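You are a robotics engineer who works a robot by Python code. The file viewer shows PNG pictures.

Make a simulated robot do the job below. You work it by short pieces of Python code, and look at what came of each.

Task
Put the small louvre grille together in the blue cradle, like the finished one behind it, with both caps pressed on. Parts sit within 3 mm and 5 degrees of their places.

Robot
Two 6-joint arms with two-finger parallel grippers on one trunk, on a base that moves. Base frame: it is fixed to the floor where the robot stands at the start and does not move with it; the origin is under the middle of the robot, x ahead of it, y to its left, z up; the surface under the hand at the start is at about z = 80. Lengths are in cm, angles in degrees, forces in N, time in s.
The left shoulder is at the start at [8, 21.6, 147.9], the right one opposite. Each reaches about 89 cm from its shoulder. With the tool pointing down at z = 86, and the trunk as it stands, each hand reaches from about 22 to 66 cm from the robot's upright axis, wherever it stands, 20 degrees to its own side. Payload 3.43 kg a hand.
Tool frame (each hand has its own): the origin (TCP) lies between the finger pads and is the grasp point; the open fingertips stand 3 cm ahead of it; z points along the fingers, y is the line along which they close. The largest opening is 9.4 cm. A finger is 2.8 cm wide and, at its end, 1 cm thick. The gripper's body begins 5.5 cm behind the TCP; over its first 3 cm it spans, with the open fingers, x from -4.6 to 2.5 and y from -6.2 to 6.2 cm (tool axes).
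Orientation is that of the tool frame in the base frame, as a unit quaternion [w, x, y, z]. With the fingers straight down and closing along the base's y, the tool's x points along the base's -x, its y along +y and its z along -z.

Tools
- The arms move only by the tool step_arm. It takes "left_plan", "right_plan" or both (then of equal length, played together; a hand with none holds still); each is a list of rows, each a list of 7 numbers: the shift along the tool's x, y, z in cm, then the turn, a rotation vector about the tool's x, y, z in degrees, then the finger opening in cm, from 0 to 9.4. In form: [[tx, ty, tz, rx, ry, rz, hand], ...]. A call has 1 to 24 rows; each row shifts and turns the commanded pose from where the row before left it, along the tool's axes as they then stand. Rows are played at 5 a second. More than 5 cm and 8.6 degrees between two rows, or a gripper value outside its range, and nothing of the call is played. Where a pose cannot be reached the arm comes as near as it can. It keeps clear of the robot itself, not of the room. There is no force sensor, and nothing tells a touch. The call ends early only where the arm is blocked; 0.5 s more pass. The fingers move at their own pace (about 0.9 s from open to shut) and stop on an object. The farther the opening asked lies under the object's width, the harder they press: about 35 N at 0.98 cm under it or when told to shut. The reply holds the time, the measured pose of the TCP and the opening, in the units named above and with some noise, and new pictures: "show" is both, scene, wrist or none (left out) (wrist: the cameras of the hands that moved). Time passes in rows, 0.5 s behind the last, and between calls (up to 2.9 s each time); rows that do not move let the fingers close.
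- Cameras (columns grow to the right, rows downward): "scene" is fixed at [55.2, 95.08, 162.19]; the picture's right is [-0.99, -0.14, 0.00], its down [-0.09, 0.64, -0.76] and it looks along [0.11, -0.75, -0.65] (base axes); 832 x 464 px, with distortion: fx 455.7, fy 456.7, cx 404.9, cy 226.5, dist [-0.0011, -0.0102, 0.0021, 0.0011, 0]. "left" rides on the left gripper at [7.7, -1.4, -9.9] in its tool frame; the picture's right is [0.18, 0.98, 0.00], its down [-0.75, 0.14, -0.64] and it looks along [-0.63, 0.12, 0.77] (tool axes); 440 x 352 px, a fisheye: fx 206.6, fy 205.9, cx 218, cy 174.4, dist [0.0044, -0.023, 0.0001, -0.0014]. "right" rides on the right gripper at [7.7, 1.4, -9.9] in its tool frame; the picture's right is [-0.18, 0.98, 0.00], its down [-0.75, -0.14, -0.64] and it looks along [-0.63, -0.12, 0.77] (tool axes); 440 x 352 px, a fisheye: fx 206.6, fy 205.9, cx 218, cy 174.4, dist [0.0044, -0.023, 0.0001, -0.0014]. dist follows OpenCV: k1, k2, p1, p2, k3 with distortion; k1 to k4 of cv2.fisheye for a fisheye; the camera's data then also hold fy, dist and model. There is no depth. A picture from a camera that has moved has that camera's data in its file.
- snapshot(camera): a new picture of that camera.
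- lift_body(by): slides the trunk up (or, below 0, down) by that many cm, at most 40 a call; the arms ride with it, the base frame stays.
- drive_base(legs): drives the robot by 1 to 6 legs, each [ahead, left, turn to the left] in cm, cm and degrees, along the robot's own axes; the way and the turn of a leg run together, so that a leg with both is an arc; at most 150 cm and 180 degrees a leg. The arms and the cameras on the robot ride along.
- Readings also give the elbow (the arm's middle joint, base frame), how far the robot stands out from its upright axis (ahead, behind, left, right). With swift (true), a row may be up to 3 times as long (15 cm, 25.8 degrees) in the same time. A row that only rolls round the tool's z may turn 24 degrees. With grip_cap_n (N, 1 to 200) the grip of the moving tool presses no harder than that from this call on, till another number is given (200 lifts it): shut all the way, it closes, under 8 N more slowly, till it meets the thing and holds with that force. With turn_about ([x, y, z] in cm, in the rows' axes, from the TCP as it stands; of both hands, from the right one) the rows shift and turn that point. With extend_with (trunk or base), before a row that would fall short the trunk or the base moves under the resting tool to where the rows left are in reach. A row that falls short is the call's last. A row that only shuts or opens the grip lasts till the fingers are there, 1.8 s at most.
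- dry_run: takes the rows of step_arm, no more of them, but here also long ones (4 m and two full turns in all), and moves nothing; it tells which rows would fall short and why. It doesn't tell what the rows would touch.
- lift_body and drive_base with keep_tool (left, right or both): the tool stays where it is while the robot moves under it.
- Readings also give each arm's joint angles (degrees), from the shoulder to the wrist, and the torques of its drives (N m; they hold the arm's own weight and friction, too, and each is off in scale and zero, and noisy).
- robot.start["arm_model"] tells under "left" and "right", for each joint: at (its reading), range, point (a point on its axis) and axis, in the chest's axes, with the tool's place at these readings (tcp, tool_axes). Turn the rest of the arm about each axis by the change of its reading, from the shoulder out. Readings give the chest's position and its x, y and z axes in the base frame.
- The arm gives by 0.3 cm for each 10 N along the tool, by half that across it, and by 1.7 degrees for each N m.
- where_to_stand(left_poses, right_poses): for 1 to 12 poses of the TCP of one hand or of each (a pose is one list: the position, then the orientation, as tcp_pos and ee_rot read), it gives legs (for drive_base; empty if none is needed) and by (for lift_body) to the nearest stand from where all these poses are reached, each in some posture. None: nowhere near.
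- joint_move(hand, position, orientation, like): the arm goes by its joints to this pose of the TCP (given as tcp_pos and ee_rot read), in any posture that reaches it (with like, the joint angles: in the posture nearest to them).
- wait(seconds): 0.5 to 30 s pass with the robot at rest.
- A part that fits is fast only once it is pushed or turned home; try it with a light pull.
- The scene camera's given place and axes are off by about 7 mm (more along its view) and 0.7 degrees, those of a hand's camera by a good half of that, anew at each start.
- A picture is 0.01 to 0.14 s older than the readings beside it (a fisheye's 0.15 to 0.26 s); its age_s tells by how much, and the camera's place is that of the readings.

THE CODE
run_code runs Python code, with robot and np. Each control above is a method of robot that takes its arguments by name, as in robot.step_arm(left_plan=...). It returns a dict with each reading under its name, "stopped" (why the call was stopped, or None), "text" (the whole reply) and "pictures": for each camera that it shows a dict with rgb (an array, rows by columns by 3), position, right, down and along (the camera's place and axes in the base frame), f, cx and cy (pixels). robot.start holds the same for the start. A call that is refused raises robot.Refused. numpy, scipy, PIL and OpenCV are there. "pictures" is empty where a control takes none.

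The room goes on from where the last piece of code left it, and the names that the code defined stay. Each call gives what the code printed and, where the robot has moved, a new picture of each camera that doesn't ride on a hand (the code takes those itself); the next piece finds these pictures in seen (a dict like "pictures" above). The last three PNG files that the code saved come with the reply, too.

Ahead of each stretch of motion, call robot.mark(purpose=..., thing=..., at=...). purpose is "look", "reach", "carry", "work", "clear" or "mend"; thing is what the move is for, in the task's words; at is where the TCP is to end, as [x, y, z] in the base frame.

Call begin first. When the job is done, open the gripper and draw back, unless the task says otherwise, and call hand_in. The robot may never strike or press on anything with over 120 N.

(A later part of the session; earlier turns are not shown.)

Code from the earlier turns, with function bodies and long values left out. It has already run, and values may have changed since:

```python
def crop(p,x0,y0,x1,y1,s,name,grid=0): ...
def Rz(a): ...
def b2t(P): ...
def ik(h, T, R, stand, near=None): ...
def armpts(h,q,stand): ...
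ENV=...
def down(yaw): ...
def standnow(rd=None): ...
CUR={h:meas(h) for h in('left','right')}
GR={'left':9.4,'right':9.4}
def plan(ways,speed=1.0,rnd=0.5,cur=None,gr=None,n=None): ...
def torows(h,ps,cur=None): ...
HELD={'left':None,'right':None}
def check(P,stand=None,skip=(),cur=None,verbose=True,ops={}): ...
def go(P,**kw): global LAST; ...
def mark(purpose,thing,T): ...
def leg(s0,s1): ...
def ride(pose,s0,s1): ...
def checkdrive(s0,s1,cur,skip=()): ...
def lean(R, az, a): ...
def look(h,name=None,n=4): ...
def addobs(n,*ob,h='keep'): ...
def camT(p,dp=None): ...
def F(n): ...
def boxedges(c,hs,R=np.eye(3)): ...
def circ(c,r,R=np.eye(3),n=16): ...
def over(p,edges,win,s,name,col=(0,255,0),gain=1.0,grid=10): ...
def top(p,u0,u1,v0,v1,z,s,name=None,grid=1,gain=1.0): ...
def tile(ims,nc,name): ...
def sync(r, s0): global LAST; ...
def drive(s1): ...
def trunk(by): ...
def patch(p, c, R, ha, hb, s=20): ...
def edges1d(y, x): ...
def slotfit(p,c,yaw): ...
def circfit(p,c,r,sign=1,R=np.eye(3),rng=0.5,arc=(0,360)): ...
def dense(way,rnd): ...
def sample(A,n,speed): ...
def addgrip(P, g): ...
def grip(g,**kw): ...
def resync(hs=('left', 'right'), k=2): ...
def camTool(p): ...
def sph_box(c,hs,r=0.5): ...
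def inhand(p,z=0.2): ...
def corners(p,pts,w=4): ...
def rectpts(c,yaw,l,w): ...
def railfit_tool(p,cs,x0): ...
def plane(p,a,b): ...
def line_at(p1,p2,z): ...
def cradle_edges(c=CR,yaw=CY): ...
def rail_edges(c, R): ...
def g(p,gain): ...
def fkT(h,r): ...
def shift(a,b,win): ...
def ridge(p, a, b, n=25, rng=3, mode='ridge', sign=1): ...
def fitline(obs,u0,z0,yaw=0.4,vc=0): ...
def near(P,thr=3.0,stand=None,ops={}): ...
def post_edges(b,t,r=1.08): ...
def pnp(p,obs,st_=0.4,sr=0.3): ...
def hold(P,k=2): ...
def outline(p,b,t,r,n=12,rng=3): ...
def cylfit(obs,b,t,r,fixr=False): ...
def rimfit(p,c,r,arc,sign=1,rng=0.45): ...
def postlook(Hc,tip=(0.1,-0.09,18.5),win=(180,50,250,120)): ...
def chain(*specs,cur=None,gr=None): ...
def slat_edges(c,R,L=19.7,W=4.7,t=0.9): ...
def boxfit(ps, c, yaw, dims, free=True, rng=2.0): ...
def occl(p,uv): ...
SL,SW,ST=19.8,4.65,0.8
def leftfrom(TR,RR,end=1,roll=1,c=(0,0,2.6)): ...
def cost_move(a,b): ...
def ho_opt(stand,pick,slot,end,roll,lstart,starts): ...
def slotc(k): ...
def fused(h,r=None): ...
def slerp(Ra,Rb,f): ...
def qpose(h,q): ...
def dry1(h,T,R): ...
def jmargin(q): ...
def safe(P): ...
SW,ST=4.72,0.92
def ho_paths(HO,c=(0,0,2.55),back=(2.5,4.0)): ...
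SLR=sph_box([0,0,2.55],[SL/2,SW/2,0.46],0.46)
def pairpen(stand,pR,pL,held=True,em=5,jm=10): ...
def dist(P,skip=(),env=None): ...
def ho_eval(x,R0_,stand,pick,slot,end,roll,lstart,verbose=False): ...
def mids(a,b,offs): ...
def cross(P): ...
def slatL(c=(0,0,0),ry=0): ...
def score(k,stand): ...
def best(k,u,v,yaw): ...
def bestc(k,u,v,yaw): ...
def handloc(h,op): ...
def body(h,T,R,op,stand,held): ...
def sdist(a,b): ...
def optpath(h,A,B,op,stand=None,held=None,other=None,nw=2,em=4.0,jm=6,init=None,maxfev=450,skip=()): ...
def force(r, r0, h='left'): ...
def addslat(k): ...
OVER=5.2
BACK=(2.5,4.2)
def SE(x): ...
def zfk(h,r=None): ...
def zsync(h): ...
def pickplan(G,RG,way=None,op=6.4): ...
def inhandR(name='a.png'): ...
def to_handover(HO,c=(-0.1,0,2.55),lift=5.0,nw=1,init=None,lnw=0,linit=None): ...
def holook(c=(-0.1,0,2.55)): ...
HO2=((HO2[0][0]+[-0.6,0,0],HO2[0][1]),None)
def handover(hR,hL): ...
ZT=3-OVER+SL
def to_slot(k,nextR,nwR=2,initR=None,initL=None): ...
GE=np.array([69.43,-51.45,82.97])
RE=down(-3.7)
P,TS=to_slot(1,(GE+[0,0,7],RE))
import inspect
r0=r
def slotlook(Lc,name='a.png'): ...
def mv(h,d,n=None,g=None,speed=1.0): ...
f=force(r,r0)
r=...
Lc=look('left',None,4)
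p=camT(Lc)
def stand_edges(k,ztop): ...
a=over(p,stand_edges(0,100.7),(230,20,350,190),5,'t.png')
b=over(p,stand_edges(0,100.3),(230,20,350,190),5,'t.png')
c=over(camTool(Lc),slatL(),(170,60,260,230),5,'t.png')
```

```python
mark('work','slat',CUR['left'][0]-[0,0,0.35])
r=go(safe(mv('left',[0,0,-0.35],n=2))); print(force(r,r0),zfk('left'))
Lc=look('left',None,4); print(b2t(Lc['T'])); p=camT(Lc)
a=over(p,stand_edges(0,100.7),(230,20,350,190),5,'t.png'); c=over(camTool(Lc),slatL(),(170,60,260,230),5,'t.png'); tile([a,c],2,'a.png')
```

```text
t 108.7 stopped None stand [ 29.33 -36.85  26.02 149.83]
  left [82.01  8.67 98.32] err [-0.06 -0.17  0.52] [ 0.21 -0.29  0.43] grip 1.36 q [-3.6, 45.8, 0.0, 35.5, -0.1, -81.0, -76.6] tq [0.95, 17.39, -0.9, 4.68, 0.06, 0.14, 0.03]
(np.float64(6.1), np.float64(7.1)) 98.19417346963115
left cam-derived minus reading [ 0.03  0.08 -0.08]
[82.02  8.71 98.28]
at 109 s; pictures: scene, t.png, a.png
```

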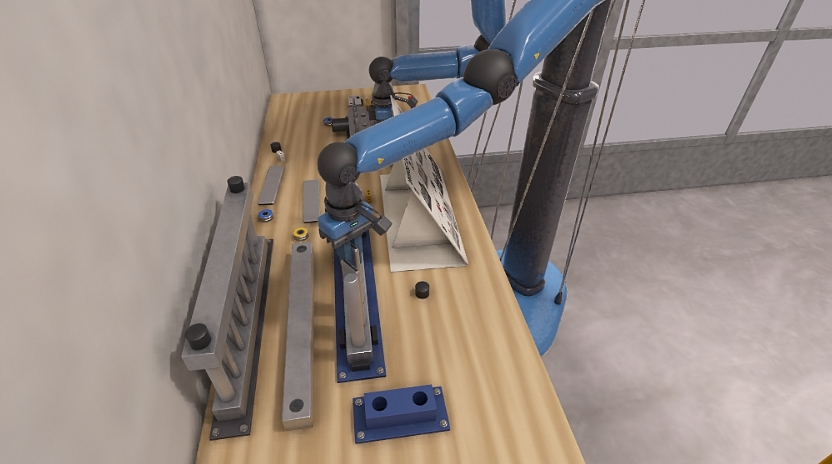

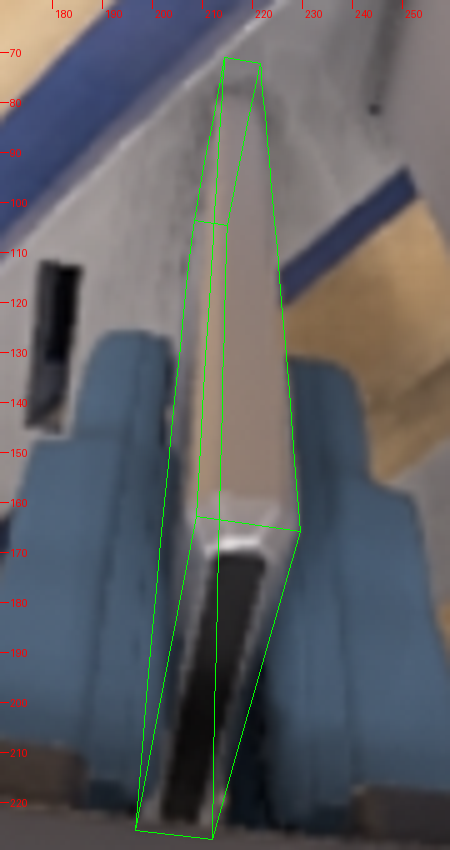

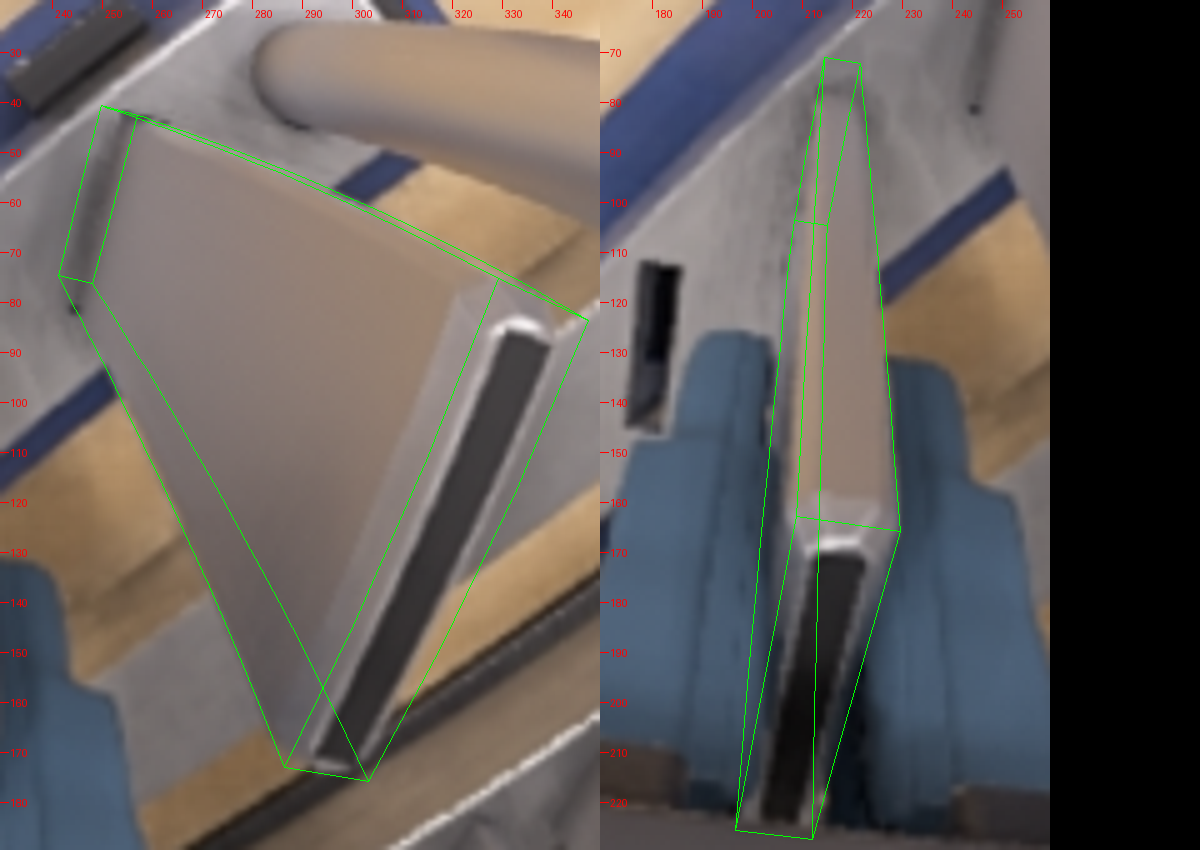

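```python
Rc=look('right','E2',4); p=camT(Rc)
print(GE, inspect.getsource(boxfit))
over(p,SE([GE[0],GE[1],-3.7]),(100,0,340,260),4,'a.png'); print(b2t(Rc['T']),CUR['right'][0])
```

```text
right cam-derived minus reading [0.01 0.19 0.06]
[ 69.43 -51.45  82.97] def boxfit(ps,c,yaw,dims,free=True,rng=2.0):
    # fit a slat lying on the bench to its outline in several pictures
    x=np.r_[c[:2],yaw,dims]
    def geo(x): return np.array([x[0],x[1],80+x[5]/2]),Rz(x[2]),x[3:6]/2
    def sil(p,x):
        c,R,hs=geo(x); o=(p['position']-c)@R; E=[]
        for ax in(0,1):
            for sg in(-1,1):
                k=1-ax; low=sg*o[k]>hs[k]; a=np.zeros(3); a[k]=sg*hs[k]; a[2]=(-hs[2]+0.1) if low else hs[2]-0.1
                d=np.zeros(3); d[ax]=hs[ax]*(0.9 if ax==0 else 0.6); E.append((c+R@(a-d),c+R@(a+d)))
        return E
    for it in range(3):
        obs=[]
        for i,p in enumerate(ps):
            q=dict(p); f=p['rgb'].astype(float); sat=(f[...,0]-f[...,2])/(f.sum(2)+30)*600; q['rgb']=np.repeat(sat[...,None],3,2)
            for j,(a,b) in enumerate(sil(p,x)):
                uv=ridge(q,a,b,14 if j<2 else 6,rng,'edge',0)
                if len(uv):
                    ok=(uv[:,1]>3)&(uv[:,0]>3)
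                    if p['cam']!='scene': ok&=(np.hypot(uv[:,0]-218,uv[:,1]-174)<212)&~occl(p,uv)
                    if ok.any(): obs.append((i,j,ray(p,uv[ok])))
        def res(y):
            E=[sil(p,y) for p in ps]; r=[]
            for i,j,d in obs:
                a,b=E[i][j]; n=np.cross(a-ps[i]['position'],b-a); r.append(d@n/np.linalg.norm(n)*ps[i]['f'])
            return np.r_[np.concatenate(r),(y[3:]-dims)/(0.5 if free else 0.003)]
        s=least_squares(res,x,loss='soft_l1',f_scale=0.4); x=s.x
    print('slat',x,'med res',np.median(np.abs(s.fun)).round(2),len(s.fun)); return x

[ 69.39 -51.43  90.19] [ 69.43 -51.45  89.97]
at 109 s; pictures: a.png
```

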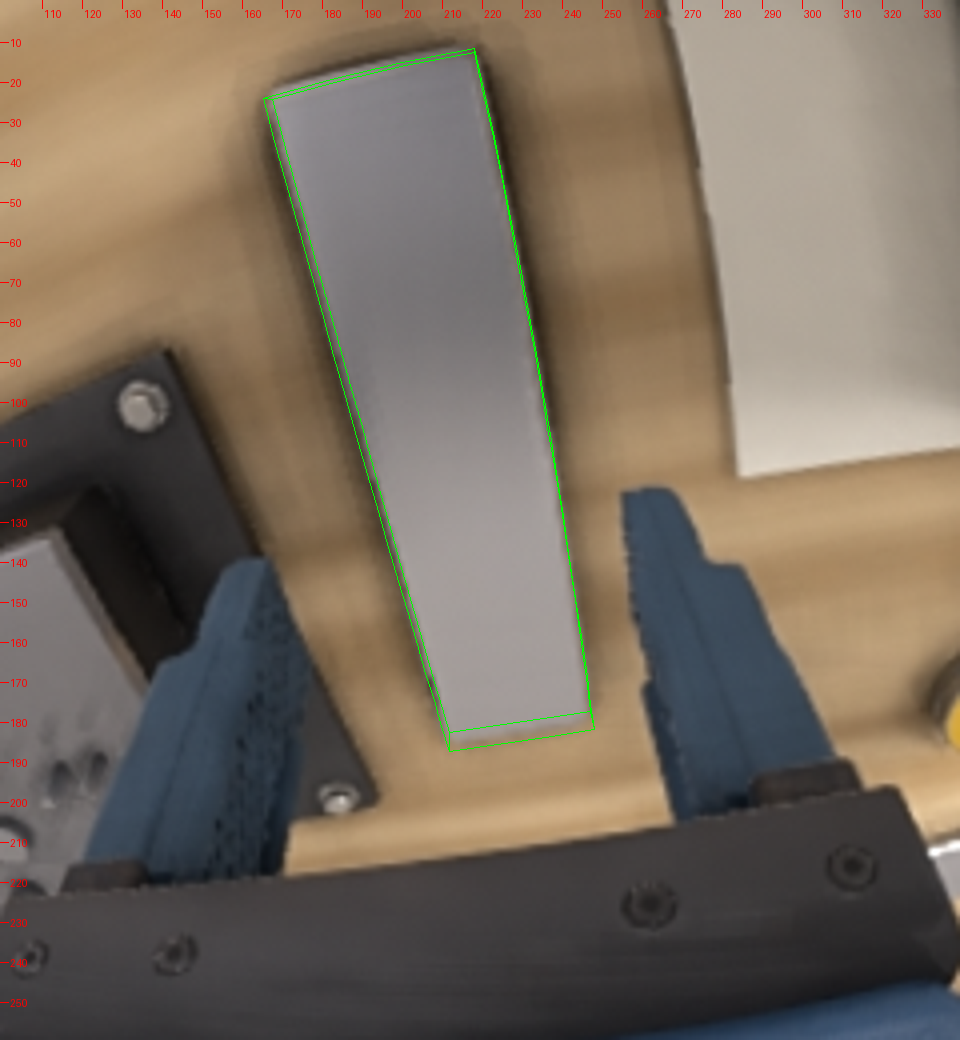

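```python
def release_and_pick(k,G,RG,ease=0.45):
    zsync('right')
    PR=chain(({'right':[(G+[0,0,1.0],RG)]},dict(n=3)),({'right':[(G,RG)]},dict(n=2)))['right']
    T,R=CUR['left']; T=T+[0,0,ease]
    P={'left':[(T,R,0)]+[(T,R,3.2)]*(len(PR)-1),'right':PR}
    near({'right':PR},3); safe(P)
    mark('reach','slat',G); r=go(addgrip(P,{'right':0}))
    HELD['left']=None; addslat(k); return r
r=release_and_pick(1,GE,RE)
Rc=inhandR('a.png'); Lc=look('left',None,2); crop(Lc,100,0,380,260,3,'b.png')
```

```text
right z: read 90.16 fk 90.01 tracked 89.97
right near {('hand', 'table'): (0.07, 4), ('hand', 'wbase'): (1.8, 4)}
t 111.3 stopped None stand [ 29.29 -36.81  26.02 149.94]
  left [81.97  8.71 98.34] err [-0.1  -0.13  0.09] [ 0.21 -0.29  0.43] grip 3.17 q [-3.6, 45.3, 0.0, 36.6, -0.1, -81.6, -76.6] tq [0.1, 21.17, -1.32, 6.5, 0.03, 0.11, 0.05]
  right [ 69.31 -51.48  82.94] err [-0.12 -0.03 -0.03] [ 0.02  0.11 -0.13] grip 4.72 q [23.2, -16.4, 0.0, 93.9, 0.0, -77.7, 6.6] tq [0.05, 1.25, -0.2, 6.46, 0.22, -0.02, -0.1]
right cam-derived minus reading [0.17 0.17 0.29]
left cam-derived minus reading [ 0.03  0.08 -0.08]
at 111 s; pictures: scene, a.png, b.png
```

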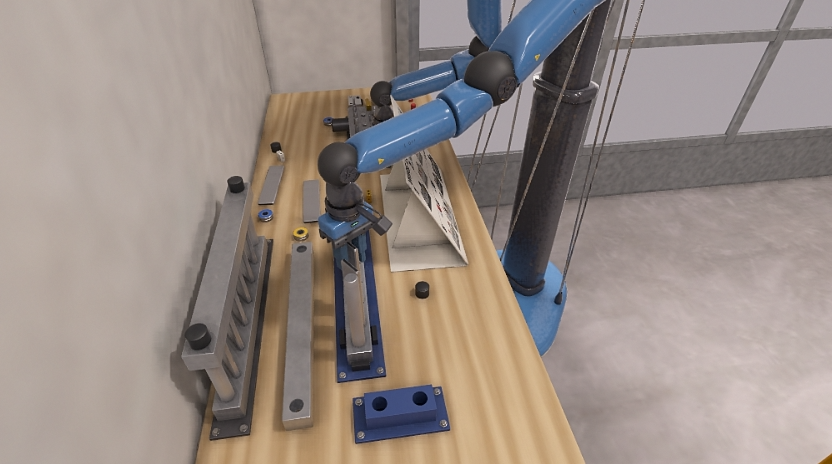

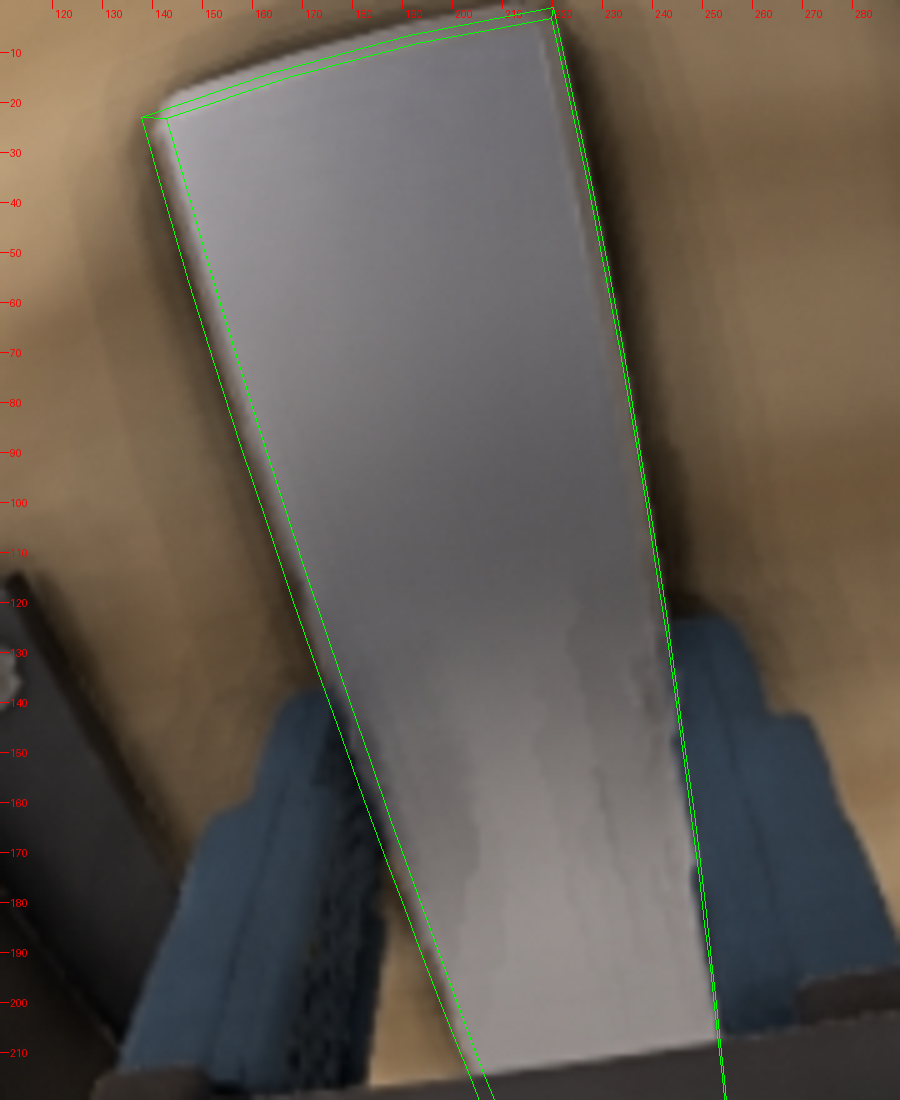

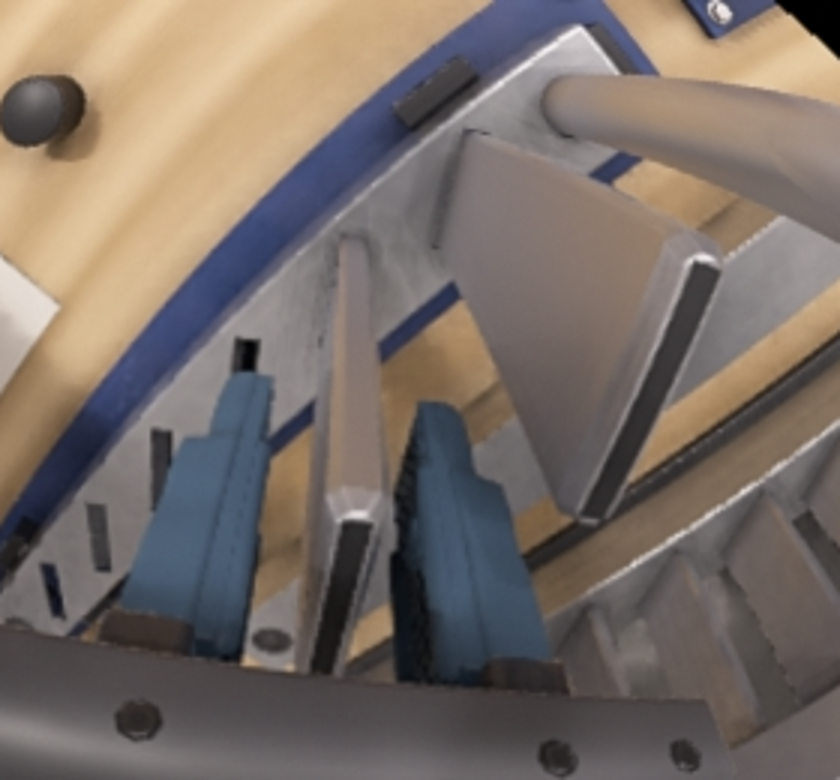

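```python
def to_handover2(HO,c=(-0.1,0,2.55),lift=5.0,nw=1,init=None,lnw=1,linit=None,llift=6.3,lem=3.0):
    preR,preL,hR,hL=ho_paths(HO,c=c,back=BACK)
    A=(CUR['right'][0]+[0,0,lift],CUR['right'][1]); B=(preR[0]-2.0*preR[1][:,0],preR[1])
    _,a,b=body('left',*preL,3.2,standnow(),None); ob=np.vstack([a,b])
    w=optpath('right',A,B,4.7,held=SLR,nw=nw,em=3.5,other=(lambda f:ob,3.0),init=init)
    AL=(CUR['left'][0]+[0,0,llift],CUR['left'][1])
    wl=[AL]+optpath('left',AL,preL,3.2,nw=lnw,em=lem,init=linit)
    PR=plan({'right':[A]+w+[preR]},rnd=0.35); n=len(PR['right']); PL=plan({'left':wl},rnd=0.25); m=len(PL['left'])
    if m>n-1: PR=plan({'right':[A]+w+[preR]},rnd=0.35,n=m+1); n=m+1
    P={'right':PR['right'],'left':PL['left']+[PL['left'][-1]]*(n-m)}
    c_=check(P); near(P,3); cr=cross(P)
    print('left way',[np.round(p[0],1).tolist() for p in P['left'][:6]])
    assert cr>1.0 and c_['left'][0][0]>0.5 and c_['right'][0][0]>0.5 and c_['between']>3
    return safe(P),hR,hL
HELD['right']=SLR; cE=(0.05,0,2.55)
P,hR,hL=to_handover2(HO2,c=cE,nw=2,lnw=2)
```

```text
right path cost 14.0 (straight 12.9) [[81.0, -53.0, 92.0], [83.0, -46.0, 95.0]]
left path cost 8.7 (straight 7.4) [[87.0, -8.0, 112.0], [87.0, -16.0, 111.0]]
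left joint (9.1, 'j6', 6) arm (11.58, 'sheet', 0) hand (0.93, 'slat0', 0) held (99,) dq 8 q [-23.  47.   0.  43.  43. -94. -22.]
right joint (16.6, 'j6', 6) arm (3.33, 'sheet', 0) hand (0.99, 'table', 0) held (0.98, 'table', 0) dq 9 q [ 22.  -4.   0. 101.  44. -73. 100.]
rows 17 between arms 9.0
right near {('hand', 'table'): (0.99, 0), ('held', 'table'): (0.98, 0)}
left near {('hand', 'slat0'): (0.93, 0), ('hand', 'slat1'): (1.05, 0)}
held part to other hand [58.1, 57.0, 54.8, 53.2, 48.6, 43.7, 38.4, 31.3, 24.4, 18.3, 13.8, 10.5, 8.0, 6.1, 4.5, 3.0, 2.4]
left way [[82.1, 8.8, 99.0], [82.1, 8.8, 101.4], [82.3, 8.0, 104.8], [83.4, 3.9, 106.7], [84.5, -0.2, 108.6], [85.7, -4.4, 110.4]]
at 111 s; pictures: scene
```

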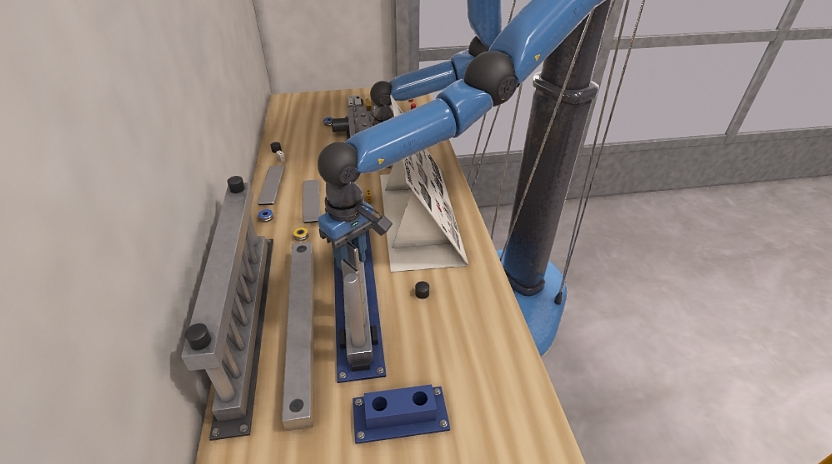

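```python
def to_handover2(HO,c=(-0.1,0,2.55),lift=5.0,nw=1,init=None,lnw=1,linit=None,llift=6.3,lem=3.0):
    preR,preL,hR,hL=ho_paths(HO,c=c,back=BACK)
    A=(CUR['right'][0]+[0,0,lift],CUR['right'][1]); B=(preR[0]-2.0*preR[1][:,0],preR[1])
    _,a,b=body('left',*preL,3.2,standnow(),None); ob=np.vstack([a,b])
    w=optpath('right',A,B,4.7,held=SLR,nw=nw,em=3.5,other=(lambda f:ob,3.0),init=init)
    T,R=CUR['left']; AL=(T+[0,0,llift],R)
    wl=optpath('left',AL,preL,3.2,nw=lnw,em=lem,init=linit)
    PL=[(T+[0,0,llift*f],R,3.2) for f in (0.17,0.58,1.0)]+plan({'left':wl},rnd=0.35,cur={'left':AL})['left']; m=len(PL)
    PR=plan({'right':[A]+w+[preR]},rnd=0.35); n=len(PR['right'])
    if m>n: PR=plan({'right':[A]+w+[preR]},rnd=0.35,n=m); n=m
    P={'right':PR['right'],'left':PL+[PL[-1]]*(n-m)}
    c_=check(P); near(P,3); cr=cross(P)
    print('left way',m,[np.round(p[0],1).tolist() for p in P['left'][:6]])
    assert cr>1.0 and c_['left'][0][0]>0.5 and c_['right'][0][0]>0.5 and c_['between']>3
    return safe(P),hR,hL
P,hR,hL=to_handover2(HO2,c=cE,nw=2,lnw=2)
mark('carry','slat',P['right'][-1][0]); r=go(hold(P,2)); Lc,Rc=holook(cE)
```

```text
right path cost 14.0 (straight 12.9) [[81.0, -53.0, 92.0], [83.0, -46.0, 95.0]]
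left path cost 8.7 (straight 7.4) [[87.0, -8.0, 112.0], [87.0, -16.0, 111.0]]
left joint (9.0, 'j6', 7) arm (11.65, 'sheet', 0) hand (0.93, 'slat0', 0) held (99,) dq 8 q [-23.  47.   0.  43.  43. -94. -22.]
right joint (16.6, 'j6', 6) arm (3.33, 'sheet', 0) hand (0.99, 'table', 0) held (0.98, 'table', 0) dq 9 q [ 22.  -4.   0. 101.  44. -73. 100.]
rows 17 between arms 9.0
right near {('hand', 'table'): (0.99, 0), ('held', 'table'): (0.98, 0)}
left near {('hand', 'slat0'): (0.93, 0), ('hand', 'slat1'): (1.05, 0)}
held part to other hand [58.2, 56.9, 54.8, 53.6, 52.3, 47.5, 42.3, 36.4, 29.7, 22.9, 16.3, 11.2, 8.0, 6.1, 4.5, 3.0, 2.4]
left way 13 [[82.1, 8.8, 99.3], [82.1, 8.8, 101.9], [82.1, 8.8, 104.6], [82.3, 7.9, 105.0], [83.1, 5.2, 106.2], [84.2, 1.1, 108.0]]
t 115.3 stopped None stand [ 29.32 -36.84  26.02 149.93]
  right [ 85.81 -36.66 100.49] err [ 0.05 -0.04  0.04] [-0.22 -0.04  0.35] grip 4.72 q [22.4, -4.3, 0.0, 101.7, 43.4, -73.2, 99.9] tq [-0.17, 6.08, 0.02, 7.47, 1.12, 0.6, -0.07]
  left [ 86.98 -25.02 109.37] err [-0.09  0.01  0.02] [ 0.05 -0.34  0.29] grip 3.17 q [-23.4, 46.1, 0.0, 45.1, 42.9, -94.2, -20.9] tq [0.26, 21.33, -1.13, 6.59, 0.75, 0.09, 0.13]
left cam-derived minus reading [ 0.13 -0.12  0.01]
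right cam-derived minus reading [0.12 0.13 0.16]
slat end in left axes [-0.05  0.03  4.37] axis [-0.01 -0.27 57.3 ]
at 115 s; pictures: scene, t.png, a.png
```

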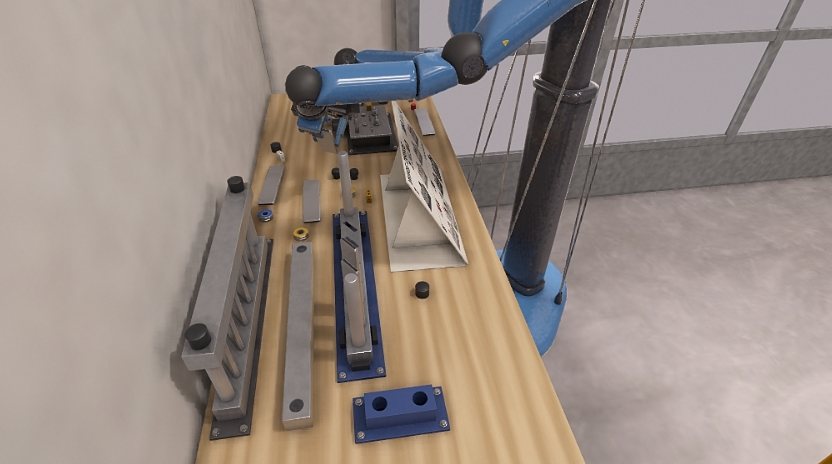

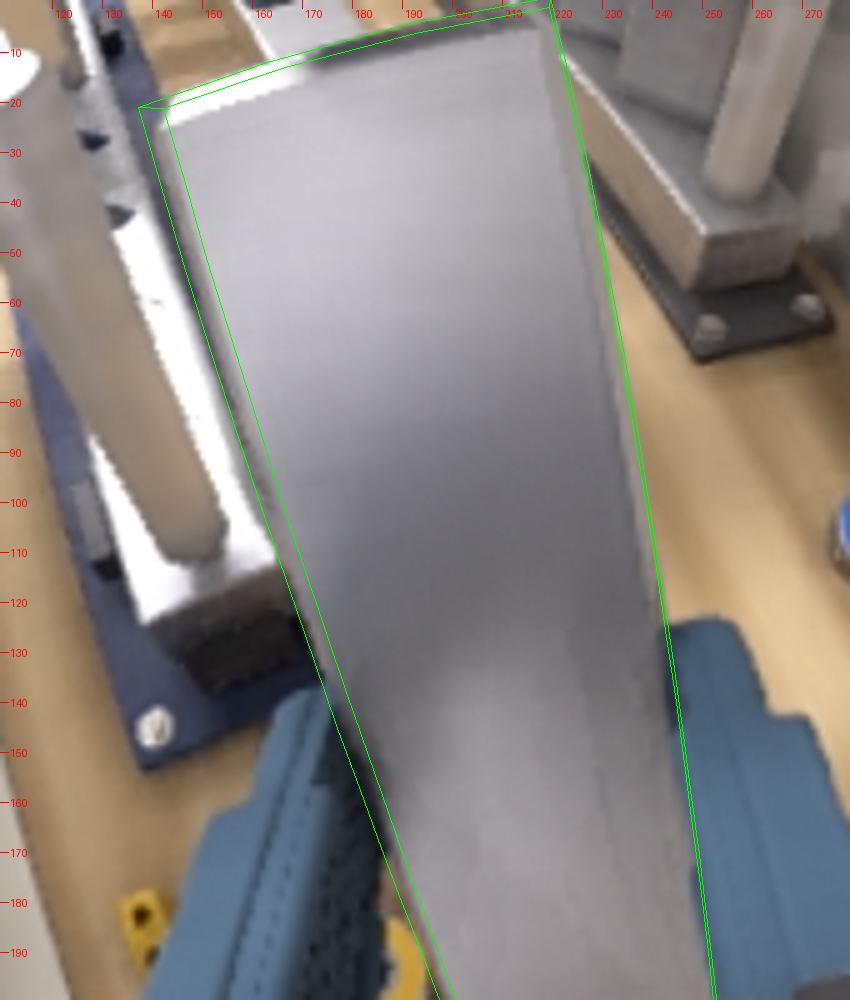

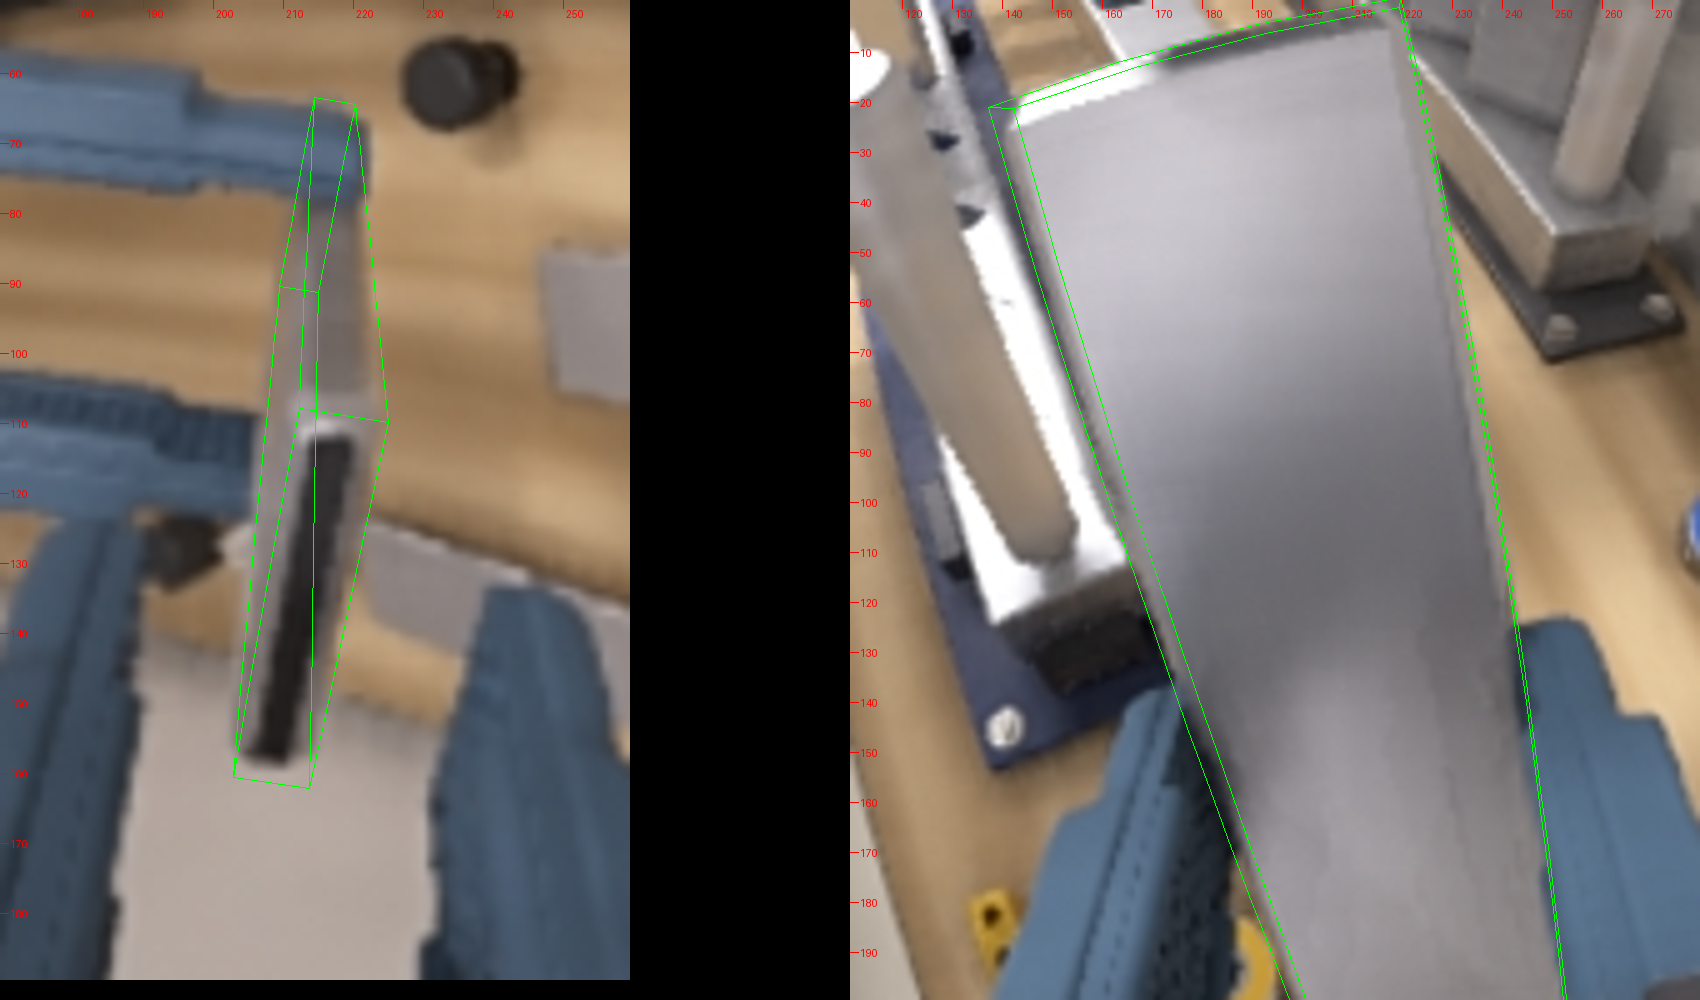

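```python
handover(hR,hL); resync(k=3)
GF=np.array([52.7,-76.69,82.97]); RF=down(-89.9)
P,TS=to_slot(2,(GF+[0,0,7],RF))
Lc=look('left',None,2); over(camTool(Lc),slatL(),(170,50,260,230),5,'a.png')
```

```text
t 117.2 stopped None stand [ 29.33 -36.82  26.02 149.93]
  right [ 85.78 -34.99 102.29] err [-0.06 -0.07  0.02] [-0.08 -0.07  0.37] grip 4.72 q [19.6, -3.9, 0.0, 104.5, 41.9, -73.6, 104.2] tq [0.3, 6.13, 0.1, 7.62, 0.82, 0.69, -0.06]
  left [ 86.98 -27.95 106.27] err [ 0.03 -0.05 -0.01] [-0.02 -0.24  0.13] grip 1.38 q [-26.1, 47.2, 0.0, 37.5, 43.0, -87.5, -23.4] tq [0.25, 21.23, -1.08, 6.61, 0.81, -0.21, 0.13]
t 117.9 stopped None stand [ 29.33 -36.82  26.02 149.94]
  right [ 85.81 -34.98 102.25] err [-0.02 -0.06 -0.02] [-0.01 -0.04 -0.14] grip 6.43 q [19.4, -4.0, 0.0, 104.5, 41.7, -73.1, 104.6] tq [-0.61, 6.14, 0.03, 7.84, 0.79, 0.54, -0.03]
left path cost 7.6 (straight 6.6) [[89.0, -17.0, 107.0], [88.0, -7.0, 108.0]]
right path cost 13.1 (straight 11.3) [[81.0, -47.0, 102.0], [61.0, -72.0, 95.0]]
left joint (12.8, 'j4', 5) arm (11.31, 'sheet', 11) hand (2.43, 'slat1', 11) held (0.78, 'rail', 11) dq 8 q [ -9.  39.   0.  57.  -0. -96. -72.]
right joint (5.8, 'j6', 9) arm (5.63, 'sheet', 0) hand (3.29, 'wpins', 9) held (99,) dq 9 q [100. -17.   0. 107.   0. -90.  16.]
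rows 15 between arms 4.2
left near {('held', 'postR'): (2.72, 4), ('held', 'rail'): (0.78, 11), ('hand', 'slat1'): (2.43, 11), ('held', 'slat1'): (2.55, 11)}
right near {}
held part to other hand [1.0, 2.6, 5.5, 10.7, 18.6, 28.1, 37.8, 47.7, 56.5, 57.7, 58.0, 57.7, 56.8, 56.3, 56.2]
Traceback (most recent call last):
  File "code92", line 3, in <module>
    P,TS=to_slot(2,(GF+[0,0,7],RF))
         ~~~~~~~^^^^^^^^^^^^^^^^^^^
  File "code81", line 18, in to_slot
    return safe(P),TS
           ~~~~^^^
  File "code59", line 9, in safe
    if not t.startswith('every row'): raise RuntimeError(t[:500])
                                      ^^^^^^^^^^^^^^^^^^^^^^^^^^^
RuntimeError: right hand would fall short: row 7, 8, 9, 10, 11, 12, 13, 14, 15 (row 7: the arm would meet the robot's body; short by 4.7 cm and 4.0 degrees; no clear posture reaches the last pose from here; it does with the base 0.0 cm ahead and 10.0 to the left; it does with the tool turned by [-4.0, 14.0, 0.0] degrees about the base axes; with extend_with the robot looks for a place from which the rows are in reach)
at 118 s; pictures: scene
```

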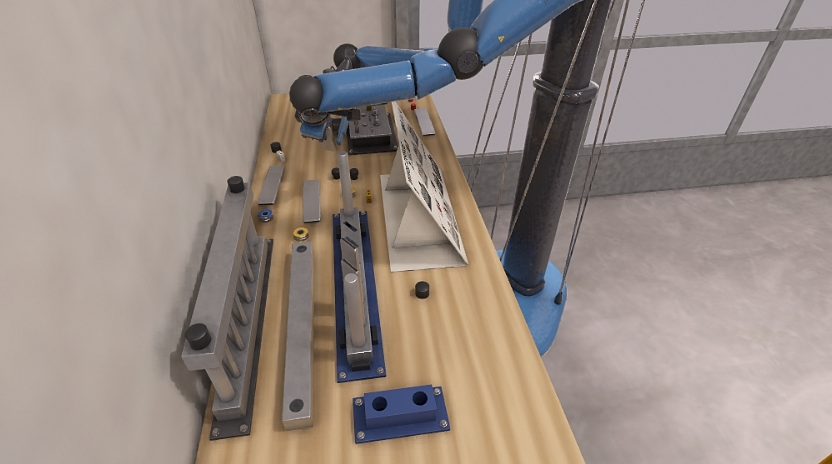

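```python
def canreach(h,poses,stand):
    s0=standnow(); ps=[ride(p,stand,s0)+(GR[h],) for p in poses]
    t=robot.dry_run(**{h+'_plan':torows(h,ps)})['text']
    return t.startswith('every row'),t
GB=np.array([93.09,-33.99,82.97]); RB=down(-88.2); GC=np.array([105.33,-43.7,82.97]); RC=down(-94.8); G2=np.array([105.6,-64.5,83.0])
for st in [(29.4,-36.8,26,149.9),(29.4,-33,26,149.9),(29.4,-30,26,149.9),(29.4,-27,26,149.9),(29.4,-36.8,15,149.9),(29.4,-36.8,5,149.9),(29.4,-33,15,149.9),(29.4,-36.8,35,149.9),(27,-36.8,26,149.9),(29.4,-30,26,146)]:
    ok,t=canreach('right',[ride((np.array([75,-65,100.]),down(-60)),standnow(),st),(GF+[0,0,7],RF),(GF,RF)],st)
    print(st,ok,ik('right',GF+[0,0,7],RF,st).round(),t[:150] if not ok else '')
```

```text
(29.4, -36.8, 26, 149.9) False [100. -17.   0. 107.   0. -90.  15.] right hand would fall short: row 2, 3 (row 2: the arm would meet the robot's body; short by 19.4 cm and 21.0 degrees; no clear posture reaches the las
(29.4, -33, 26, 149.9) False [102. -11.   0. 102.   0. -91.  13.] right hand would fall short: row 2, 3 (row 2: the arm would meet the robot's body; short by 18.6 cm and 19.0 degrees; another posture of the arm reach
(29.4, -30, 26, 149.9) True [104.  -6.   0.  98.   0. -91.  12.] 
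(29.4, -27, 26, 149.9) True [105.  -2.   0.  93.   0. -91.  11.] 
(29.4, -36.8, 15, 149.9) False [ 80. -19.   0. 109.   0. -89.  25.] right hand would fall short: row 2, 3 (row 2: the arm would meet the robot's body; short by 12.1 cm and 11.0 degrees; no clear posture reaches the las
(29.4, -36.8, 5, 149.9) False [ 60. -19.   0. 109.   0. -89.  35.] right hand would fall short: row 2, 3 (row 2: the arm would meet the robot's body; short by 7.2 cm and 5.0 degrees; no clear posture reaches the last 
(29.4, -33, 15, 149.9) False [ 83. -14.   0. 104.   0. -91.  22.] right hand would fall short: row 2, 3 (row 2: the arm would meet the robot's body; short by 9.3 cm and 9.0 degrees; another posture of the arm reaches
(29.4, -36.8, 35, 149.9) False [116. -13.   0. 104.   0. -91.   9.] right hand would fall short: row 2, 3 (row 2: the arm would meet the robot's body; short by 26.4 cm and 30.0 degrees; no clear posture reaches the las
(27, -36.8, 26, 149.9) False [ 95. -16.   0. 106.   0. -90.  21.] right hand would fall short: row 2, 3 (row 2: the arm would meet the robot's body; short by 16.7 cm and 20.0 degrees; another posture of the arm reach
(29.4, -30, 26, 146) True [104.  -7.   0. 105.   0. -98.  12.]
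at 118 s; pictures: scene
```

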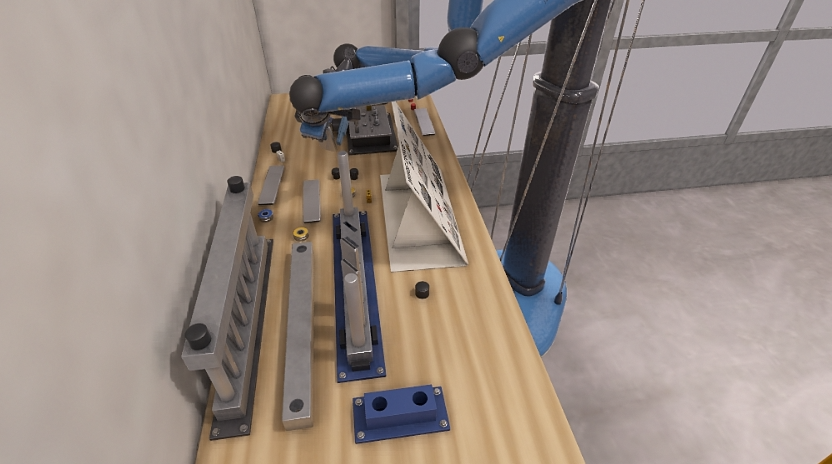

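```python
def pickinfo(G,RG,st,hs=(0,5)):
    o=[]
    for dz in hs:
        q,a,b=body('right',G+[0,0,dz],RG,6.4,st,None)
        o.append(None if q is None else (q[[0,1,3,5,6]].round().tolist(),dist(a)))
    return o
print(ENV['sheet'],ENV['sup'])
for v,yaw in [(-36.8,26),(-31,26),(-30,22),(-29,22),(-29,15)]:
    print('stand',v,yaw, canreach('right',[ride((np.array([75,-65,100.]),down(-60)),standnow(),(29.4,v,yaw,149.9)),(GF+[0,0,7],RF),(GF,RF)],(29.4,v,yaw,149.9))[0])
    for cz in (149.9,147,144): print('  B',cz,pickinfo(GB,RB,(29.4,v,yaw,cz)))
    for cz in (137,135,133,131): print('  C',cz,pickinfo(GC,RC,(29.4,v,yaw,cz)),' cap',pickinfo(G2,down(-90),(29.4,v,yaw,cz),(0,)))
```

```text
(array([ 61.2, -22.8,  93.2]), array([ 0.3, 21.1, 15.3]), array([[ 0.87,  0.02,  0.5 ],
       [-0.02,  1.  , -0.01],
       [-0.5 ,  0.  ,  0.87]])) (array([ 63.8, -22.8,  88. ]), array([ 2.8, 13. ,  9. ]), array([[ 0.98, -0.  , -0.21],
       [ 0.  ,  1.  , -0.  ],
       [ 0.21,  0.  ,  0.98]]))
stand -36.8 26 False
  B 149.9 [None, ([4.0, 29.0, 46.0, -75.0, 110.0], (4.69, 'sheet'))]
  B 147 [([4.0, 32.0, 37.0, -69.0, 110.0], (2.9, 'sheet')), ([4.0, 27.0, 56.0, -82.0, 110.0], (2.17, 'sheet'))]
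  B 144 [([4.0, 28.0, 49.0, -78.0, 110.0], (-0.3, 'sheet')), ([4.0, 26.0, 63.0, -89.0, 110.0], (-0.43, 'sheet'))]
  C 137 [None, ([17.0, 46.0, 40.0, -86.0, 103.0], (2.17, 'wall'))]  cap [None]
  C 135 [([17.0, 49.0, 28.0, -77.0, 103.0], (2.17, 'wall')), ([17.0, 45.0, 45.0, -90.0, 103.0], (2.17, 'wall'))]  cap [None]
  C 133 [([17.0, 47.0, 37.0, -83.0, 103.0], (2.17, 'wall')), ([17.0, 44.0, 50.0, -94.0, 103.0], (2.11, 'sheet'))]  cap [([37.0, 50.0, 31.0, -80.0, 79.0], (1.9, 'wall'))]
  C 131 [([17.0, 45.0, 43.0, -88.0, 103.0], (1.44, 'sheet')), ([17.0, 44.0, 53.0, -98.0, 103.0], (1.15, 'sheet'))]  cap [([37.0, 48.0, 38.0, -86.0, 79.0], (1.9, 'wall'))]
stand -31 26 True
  B 149.9 [([11.0, 31.0, 32.0, -64.0, 104.0], (4.49, 'sheet')), ([11.0, 25.0, 54.0, -78.0, 104.0], (3.19, 'sheet'))]
  B 147 [([11.0, 27.0, 47.0, -73.0, 104.0], (1.0, 'sheet')), ([11.0, 23.0, 62.0, -85.0, 104.0], (0.88, 'sheet'))]
  B 144 [([11.0, 24.0, 56.0, -80.0, 104.0], (-1.61, 'sheet')), ([11.0, 22.0, 69.0, -91.0, 104.0], (-1.24, 'sheet'))]
  C 137 [([23.0, 51.0, 21.0, -72.0, 98.0], (2.17, 'wall')), ([23.0, 44.0, 44.0, -88.0, 98.0], (2.17, 'wall'))]  cap [None]
  C 135 [([23.0, 46.0, 33.0, -80.0, 98.0], (2.17, 'wall')), ([23.0, 43.0, 49.0, -92.0, 98.0], (1.55, 'sheet'))]  cap [None]
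  C 133 [([23.0, 45.0, 41.0, -85.0, 98.0], (1.08, 'sheet')), ([23.0, 43.0, 53.0, -96.0, 98.0], (0.2, 'sheet'))]  cap [None]
  C 131 [([23.0, 44.0, 46.0, -90.0, 98.0], (-1.1, 'sheet')), ([23.0, 43.0, 56.0, -99.0, 98.0], (-1.35, 'sheet'))]  cap [([42.0, 54.0, 26.0, -80.0, 74.0], (1.9, 'wall'))]
stand -30 22 True
  B 149.9 [([7.0, 37.0, 21.0, -58.0, 103.0], (6.54, 'sheet')), ([7.0, 27.0, 49.0, -77.0, 103.0], (3.82, 'sheet'))]
  B 147 [([7.0, 30.0, 41.0, -71.0, 103.0], (1.76, 'sheet')), ([7.0, 25.0, 58.0, -83.0, 103.0], (1.36, 'sheet'))]
  B 144 [([7.0, 27.0, 52.0, -79.0, 103.0], (-0.9, 'sheet')), ([7.0, 24.0, 65.0, -89.0, 103.0], (-0.69, 'sheet'))]
  C 137 [None, ([19.0, 48.0, 36.0, -84.0, 98.0], (2.17, 'wall'))]  cap [None]
  C 135 [([19.0, 53.0, 19.0, -73.0, 98.0], (2.17, 'wall')), ([19.0, 47.0, 42.0, -89.0, 98.0], (2.17, 'wall'))]  cap [None]
  C 133 [([19.0, 49.0, 32.0, -81.0, 98.0], (2.17, 'wall')), ([19.0, 46.0, 47.0, -93.0, 98.0], (1.08, 'sheet'))]  cap [None]
  C 131 [([19.0, 47.0, 39.0, -87.0, 98.0], (0.26, 'sheet')), ([19.0, 46.0, 51.0, -97.0, 98.0], (-0.41, 'sheet'))]  cap [None]
stand -29 22 True
  B 149.9 [([8.0, 35.0, 25.0, -60.0, 102.0], (5.84, 'sheet')), ([8.0, 27.0, 50.0, -77.0, 102.0], (3.61, 'sheet'))]
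  B 147 [([8.0, 29.0, 42.0, -71.0, 102.0], (1.49, 'sheet')), ([8.0, 25.0, 59.0, -84.0, 102.0], (1.18, 'sheet'))]
  B 144 [([8.0, 26.0, 53.0, -79.0, 102.0], (-1.05, 'sheet')), ([8.0, 24.0, 66.0, -90.0, 102.0], (-0.78, 'sheet'))]
  C 137 [None, ([20.0, 48.0, 37.0, -84.0, 97.0], (2.17, 'wall'))]  cap [None]
  C 135 [([20.0, 53.0, 20.0, -73.0, 97.0], (2.17, 'wall')), ([20.0, 46.0, 43.0, -89.0, 97.0], (2.17, 'wall'))]  cap [None]
  C 133 [([20.0, 49.0, 33.0, -81.0, 97.0], (2.17, 'wall')), ([20.0, 46.0, 47.0, -93.0, 97.0], (0.93, 'sheet'))]  cap [None]
  C 131 [([20.0, 47.0, 40.0, -87.0, 97.0], (0.06, 'sheet')), ([20.0, 46.0, 51.0, -97.0, 97.0], (-0.61, 'sheet'))]  cap [None]
stand -29 15 True
  B 149.9 [None, ([-0.0, 34.0, 38.0, -72.0, 103.0], (5.64, 'sheet'))]
  B 147 [([-0.0, 39.0, 25.0, -63.0, 103.0], (4.65, 'sheet')), ([-0.0, 31.0, 49.0, -80.0, 103.0], (2.64, 'sheet'))]
  B 144 [([-0.0, 33.0, 42.0, -75.0, 103.0], (0.48, 'sheet')), ([-0.0, 29.0, 58.0, -86.0, 103.0], (0.28, 'sheet'))]
  C 137 [None, None]  cap [None]
  C 135 [None, ([11.0, 57.0, 22.0, -79.0, 99.0], (2.17, 'wall'))]  cap [None]
  C 133 [None, ([11.0, 54.0, 32.0, -86.0, 99.0], (2.17, 'wall'))]  cap [None]
  C 131 [None, ([11.0, 52.0, 38.0, -91.0, 99.0], (2.17, 'wall'))]  cap [None]
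at 118 s; pictures: scene
```

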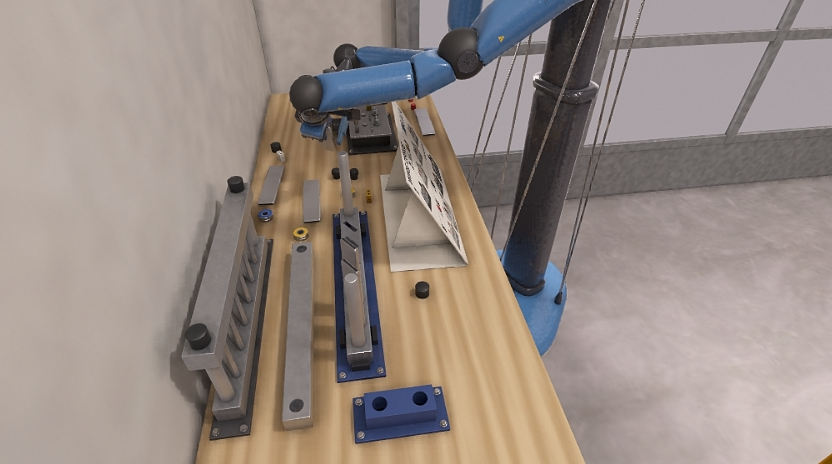

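```python
def bestchest(G,RG,u,v,yaw,hs=(0,5,7),q4min=27):
    best=(-9,None)
    for cz in np.arange(150.5,126,-0.5):
        st=(u,v,yaw,cz); q=ik('right',G,RG,st)
        if q is None or q[3]<q4min: continue
        d=min(dist(armpts('right',ik('right',G+[0,0,dz],RG,st),st),env={'sheet':ENV['sheet']})[0] for dz in hs)
        return d,float(cz),round(float(q[0]))
    return best
for yaw in (20,26,32,40):
    for v in (-30,-33,-36.8,-41,-46):
        print(yaw,v,'B',bestchest(GB,RB,29.4,v,yaw),'C',bestchest(GC,RC,29.4,v,yaw),'cap',bestchest(G2,down(-90),29.4,v,yaw),'F',ik('right',GF+[0,0,7],RF,(29.4,v,yaw,149.9))[:2].round())
```

```text
20 -30 B (3.0, 148.5, 4) C (1.27, 132.5, 16) cap (6.41, 127.0, 35) F [94. -8.]
20 -33 B (2.85, 147.5, 1) C (1.8, 132.0, 14) cap (8.21, 128.5, 33) F [ 92. -13.]
20 -36.8 B (2.3, 145.5, -3) C (2.87, 131.0, 10) cap (10.49, 130.5, 29) F [ 89. -18.]
20 -41 B (2.25, 143.5, -7) C (4.24, 129.0, 6) cap (12.74, 131.5, 26) F [ 85. -24.]
20 -46 B (2.08, 140.0, -11) C (-9, None) cap (15.46, 132.0, 21) F [ 77. -31.]
26 -30 B (3.53, 150.5, 12) C (2.03, 136.0, 24) cap (6.38, 130.0, 43) F [104.  -6.]
26 -33 B (3.27, 149.5, 8) C (2.2, 135.5, 21) cap (7.93, 131.5, 41) F [102. -11.]
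26 -36.8 B (3.39, 148.5, 4) C (3.2, 135.0, 17) cap (10.11, 133.5, 37) F [100. -17.]
26 -41 B (3.11, 146.5, 0) C (4.38, 133.5, 13) cap (12.51, 135.0, 33) F [ 97. -23.]
26 -46 B (3.0, 143.5, -5) C (6.0, 130.5, 9) cap (14.95, 135.5, 29) F [ 92. -30.]
32 -30 B (2.56, 150.5, 20) C (3.13, 139.0, 32) cap (6.14, 132.0, 51) F [113.  -4.]
32 -33 B (3.05, 150.5, 16) C (2.91, 138.5, 29) cap (7.76, 134.0, 49) F [112.  -9.]
32 -36.8 B (3.89, 150.5, 12) C (3.49, 138.0, 25) cap (9.58, 135.5, 45) F [111. -14.]
32 -41 B (3.81, 149.0, 7) C (4.56, 137.0, 21) cap (11.86, 137.0, 41) F [109. -21.]
32 -46 B (3.68, 146.5, 2) C (6.14, 135.0, 16) cap (14.32, 138.0, 36) F [105. -29.]
40 -30 B (1.65, 150.5, 30) C (3.97, 141.5, 42) cap (5.67, 133.5, 62) F [125.  -0.]
40 -33 B (2.0, 150.5, 27) C (3.94, 141.5, 39) cap (7.1, 135.5, 60) F [124.  -5.]
40 -36.8 B (2.62, 150.5, 22) C (4.4, 141.5, 35) cap (8.97, 137.5, 56) F [123. -11.]
40 -41 B (3.56, 150.5, 17) C (4.79, 140.5, 31) cap (10.91, 139.0, 52) F [122. -17.]
40 -46 B (4.29, 149.5, 12) C (6.07, 139.0, 26) cap (13.42, 140.5, 47) F [120. -25.]
at 118 s; pictures: none, as the robot has not moved
```

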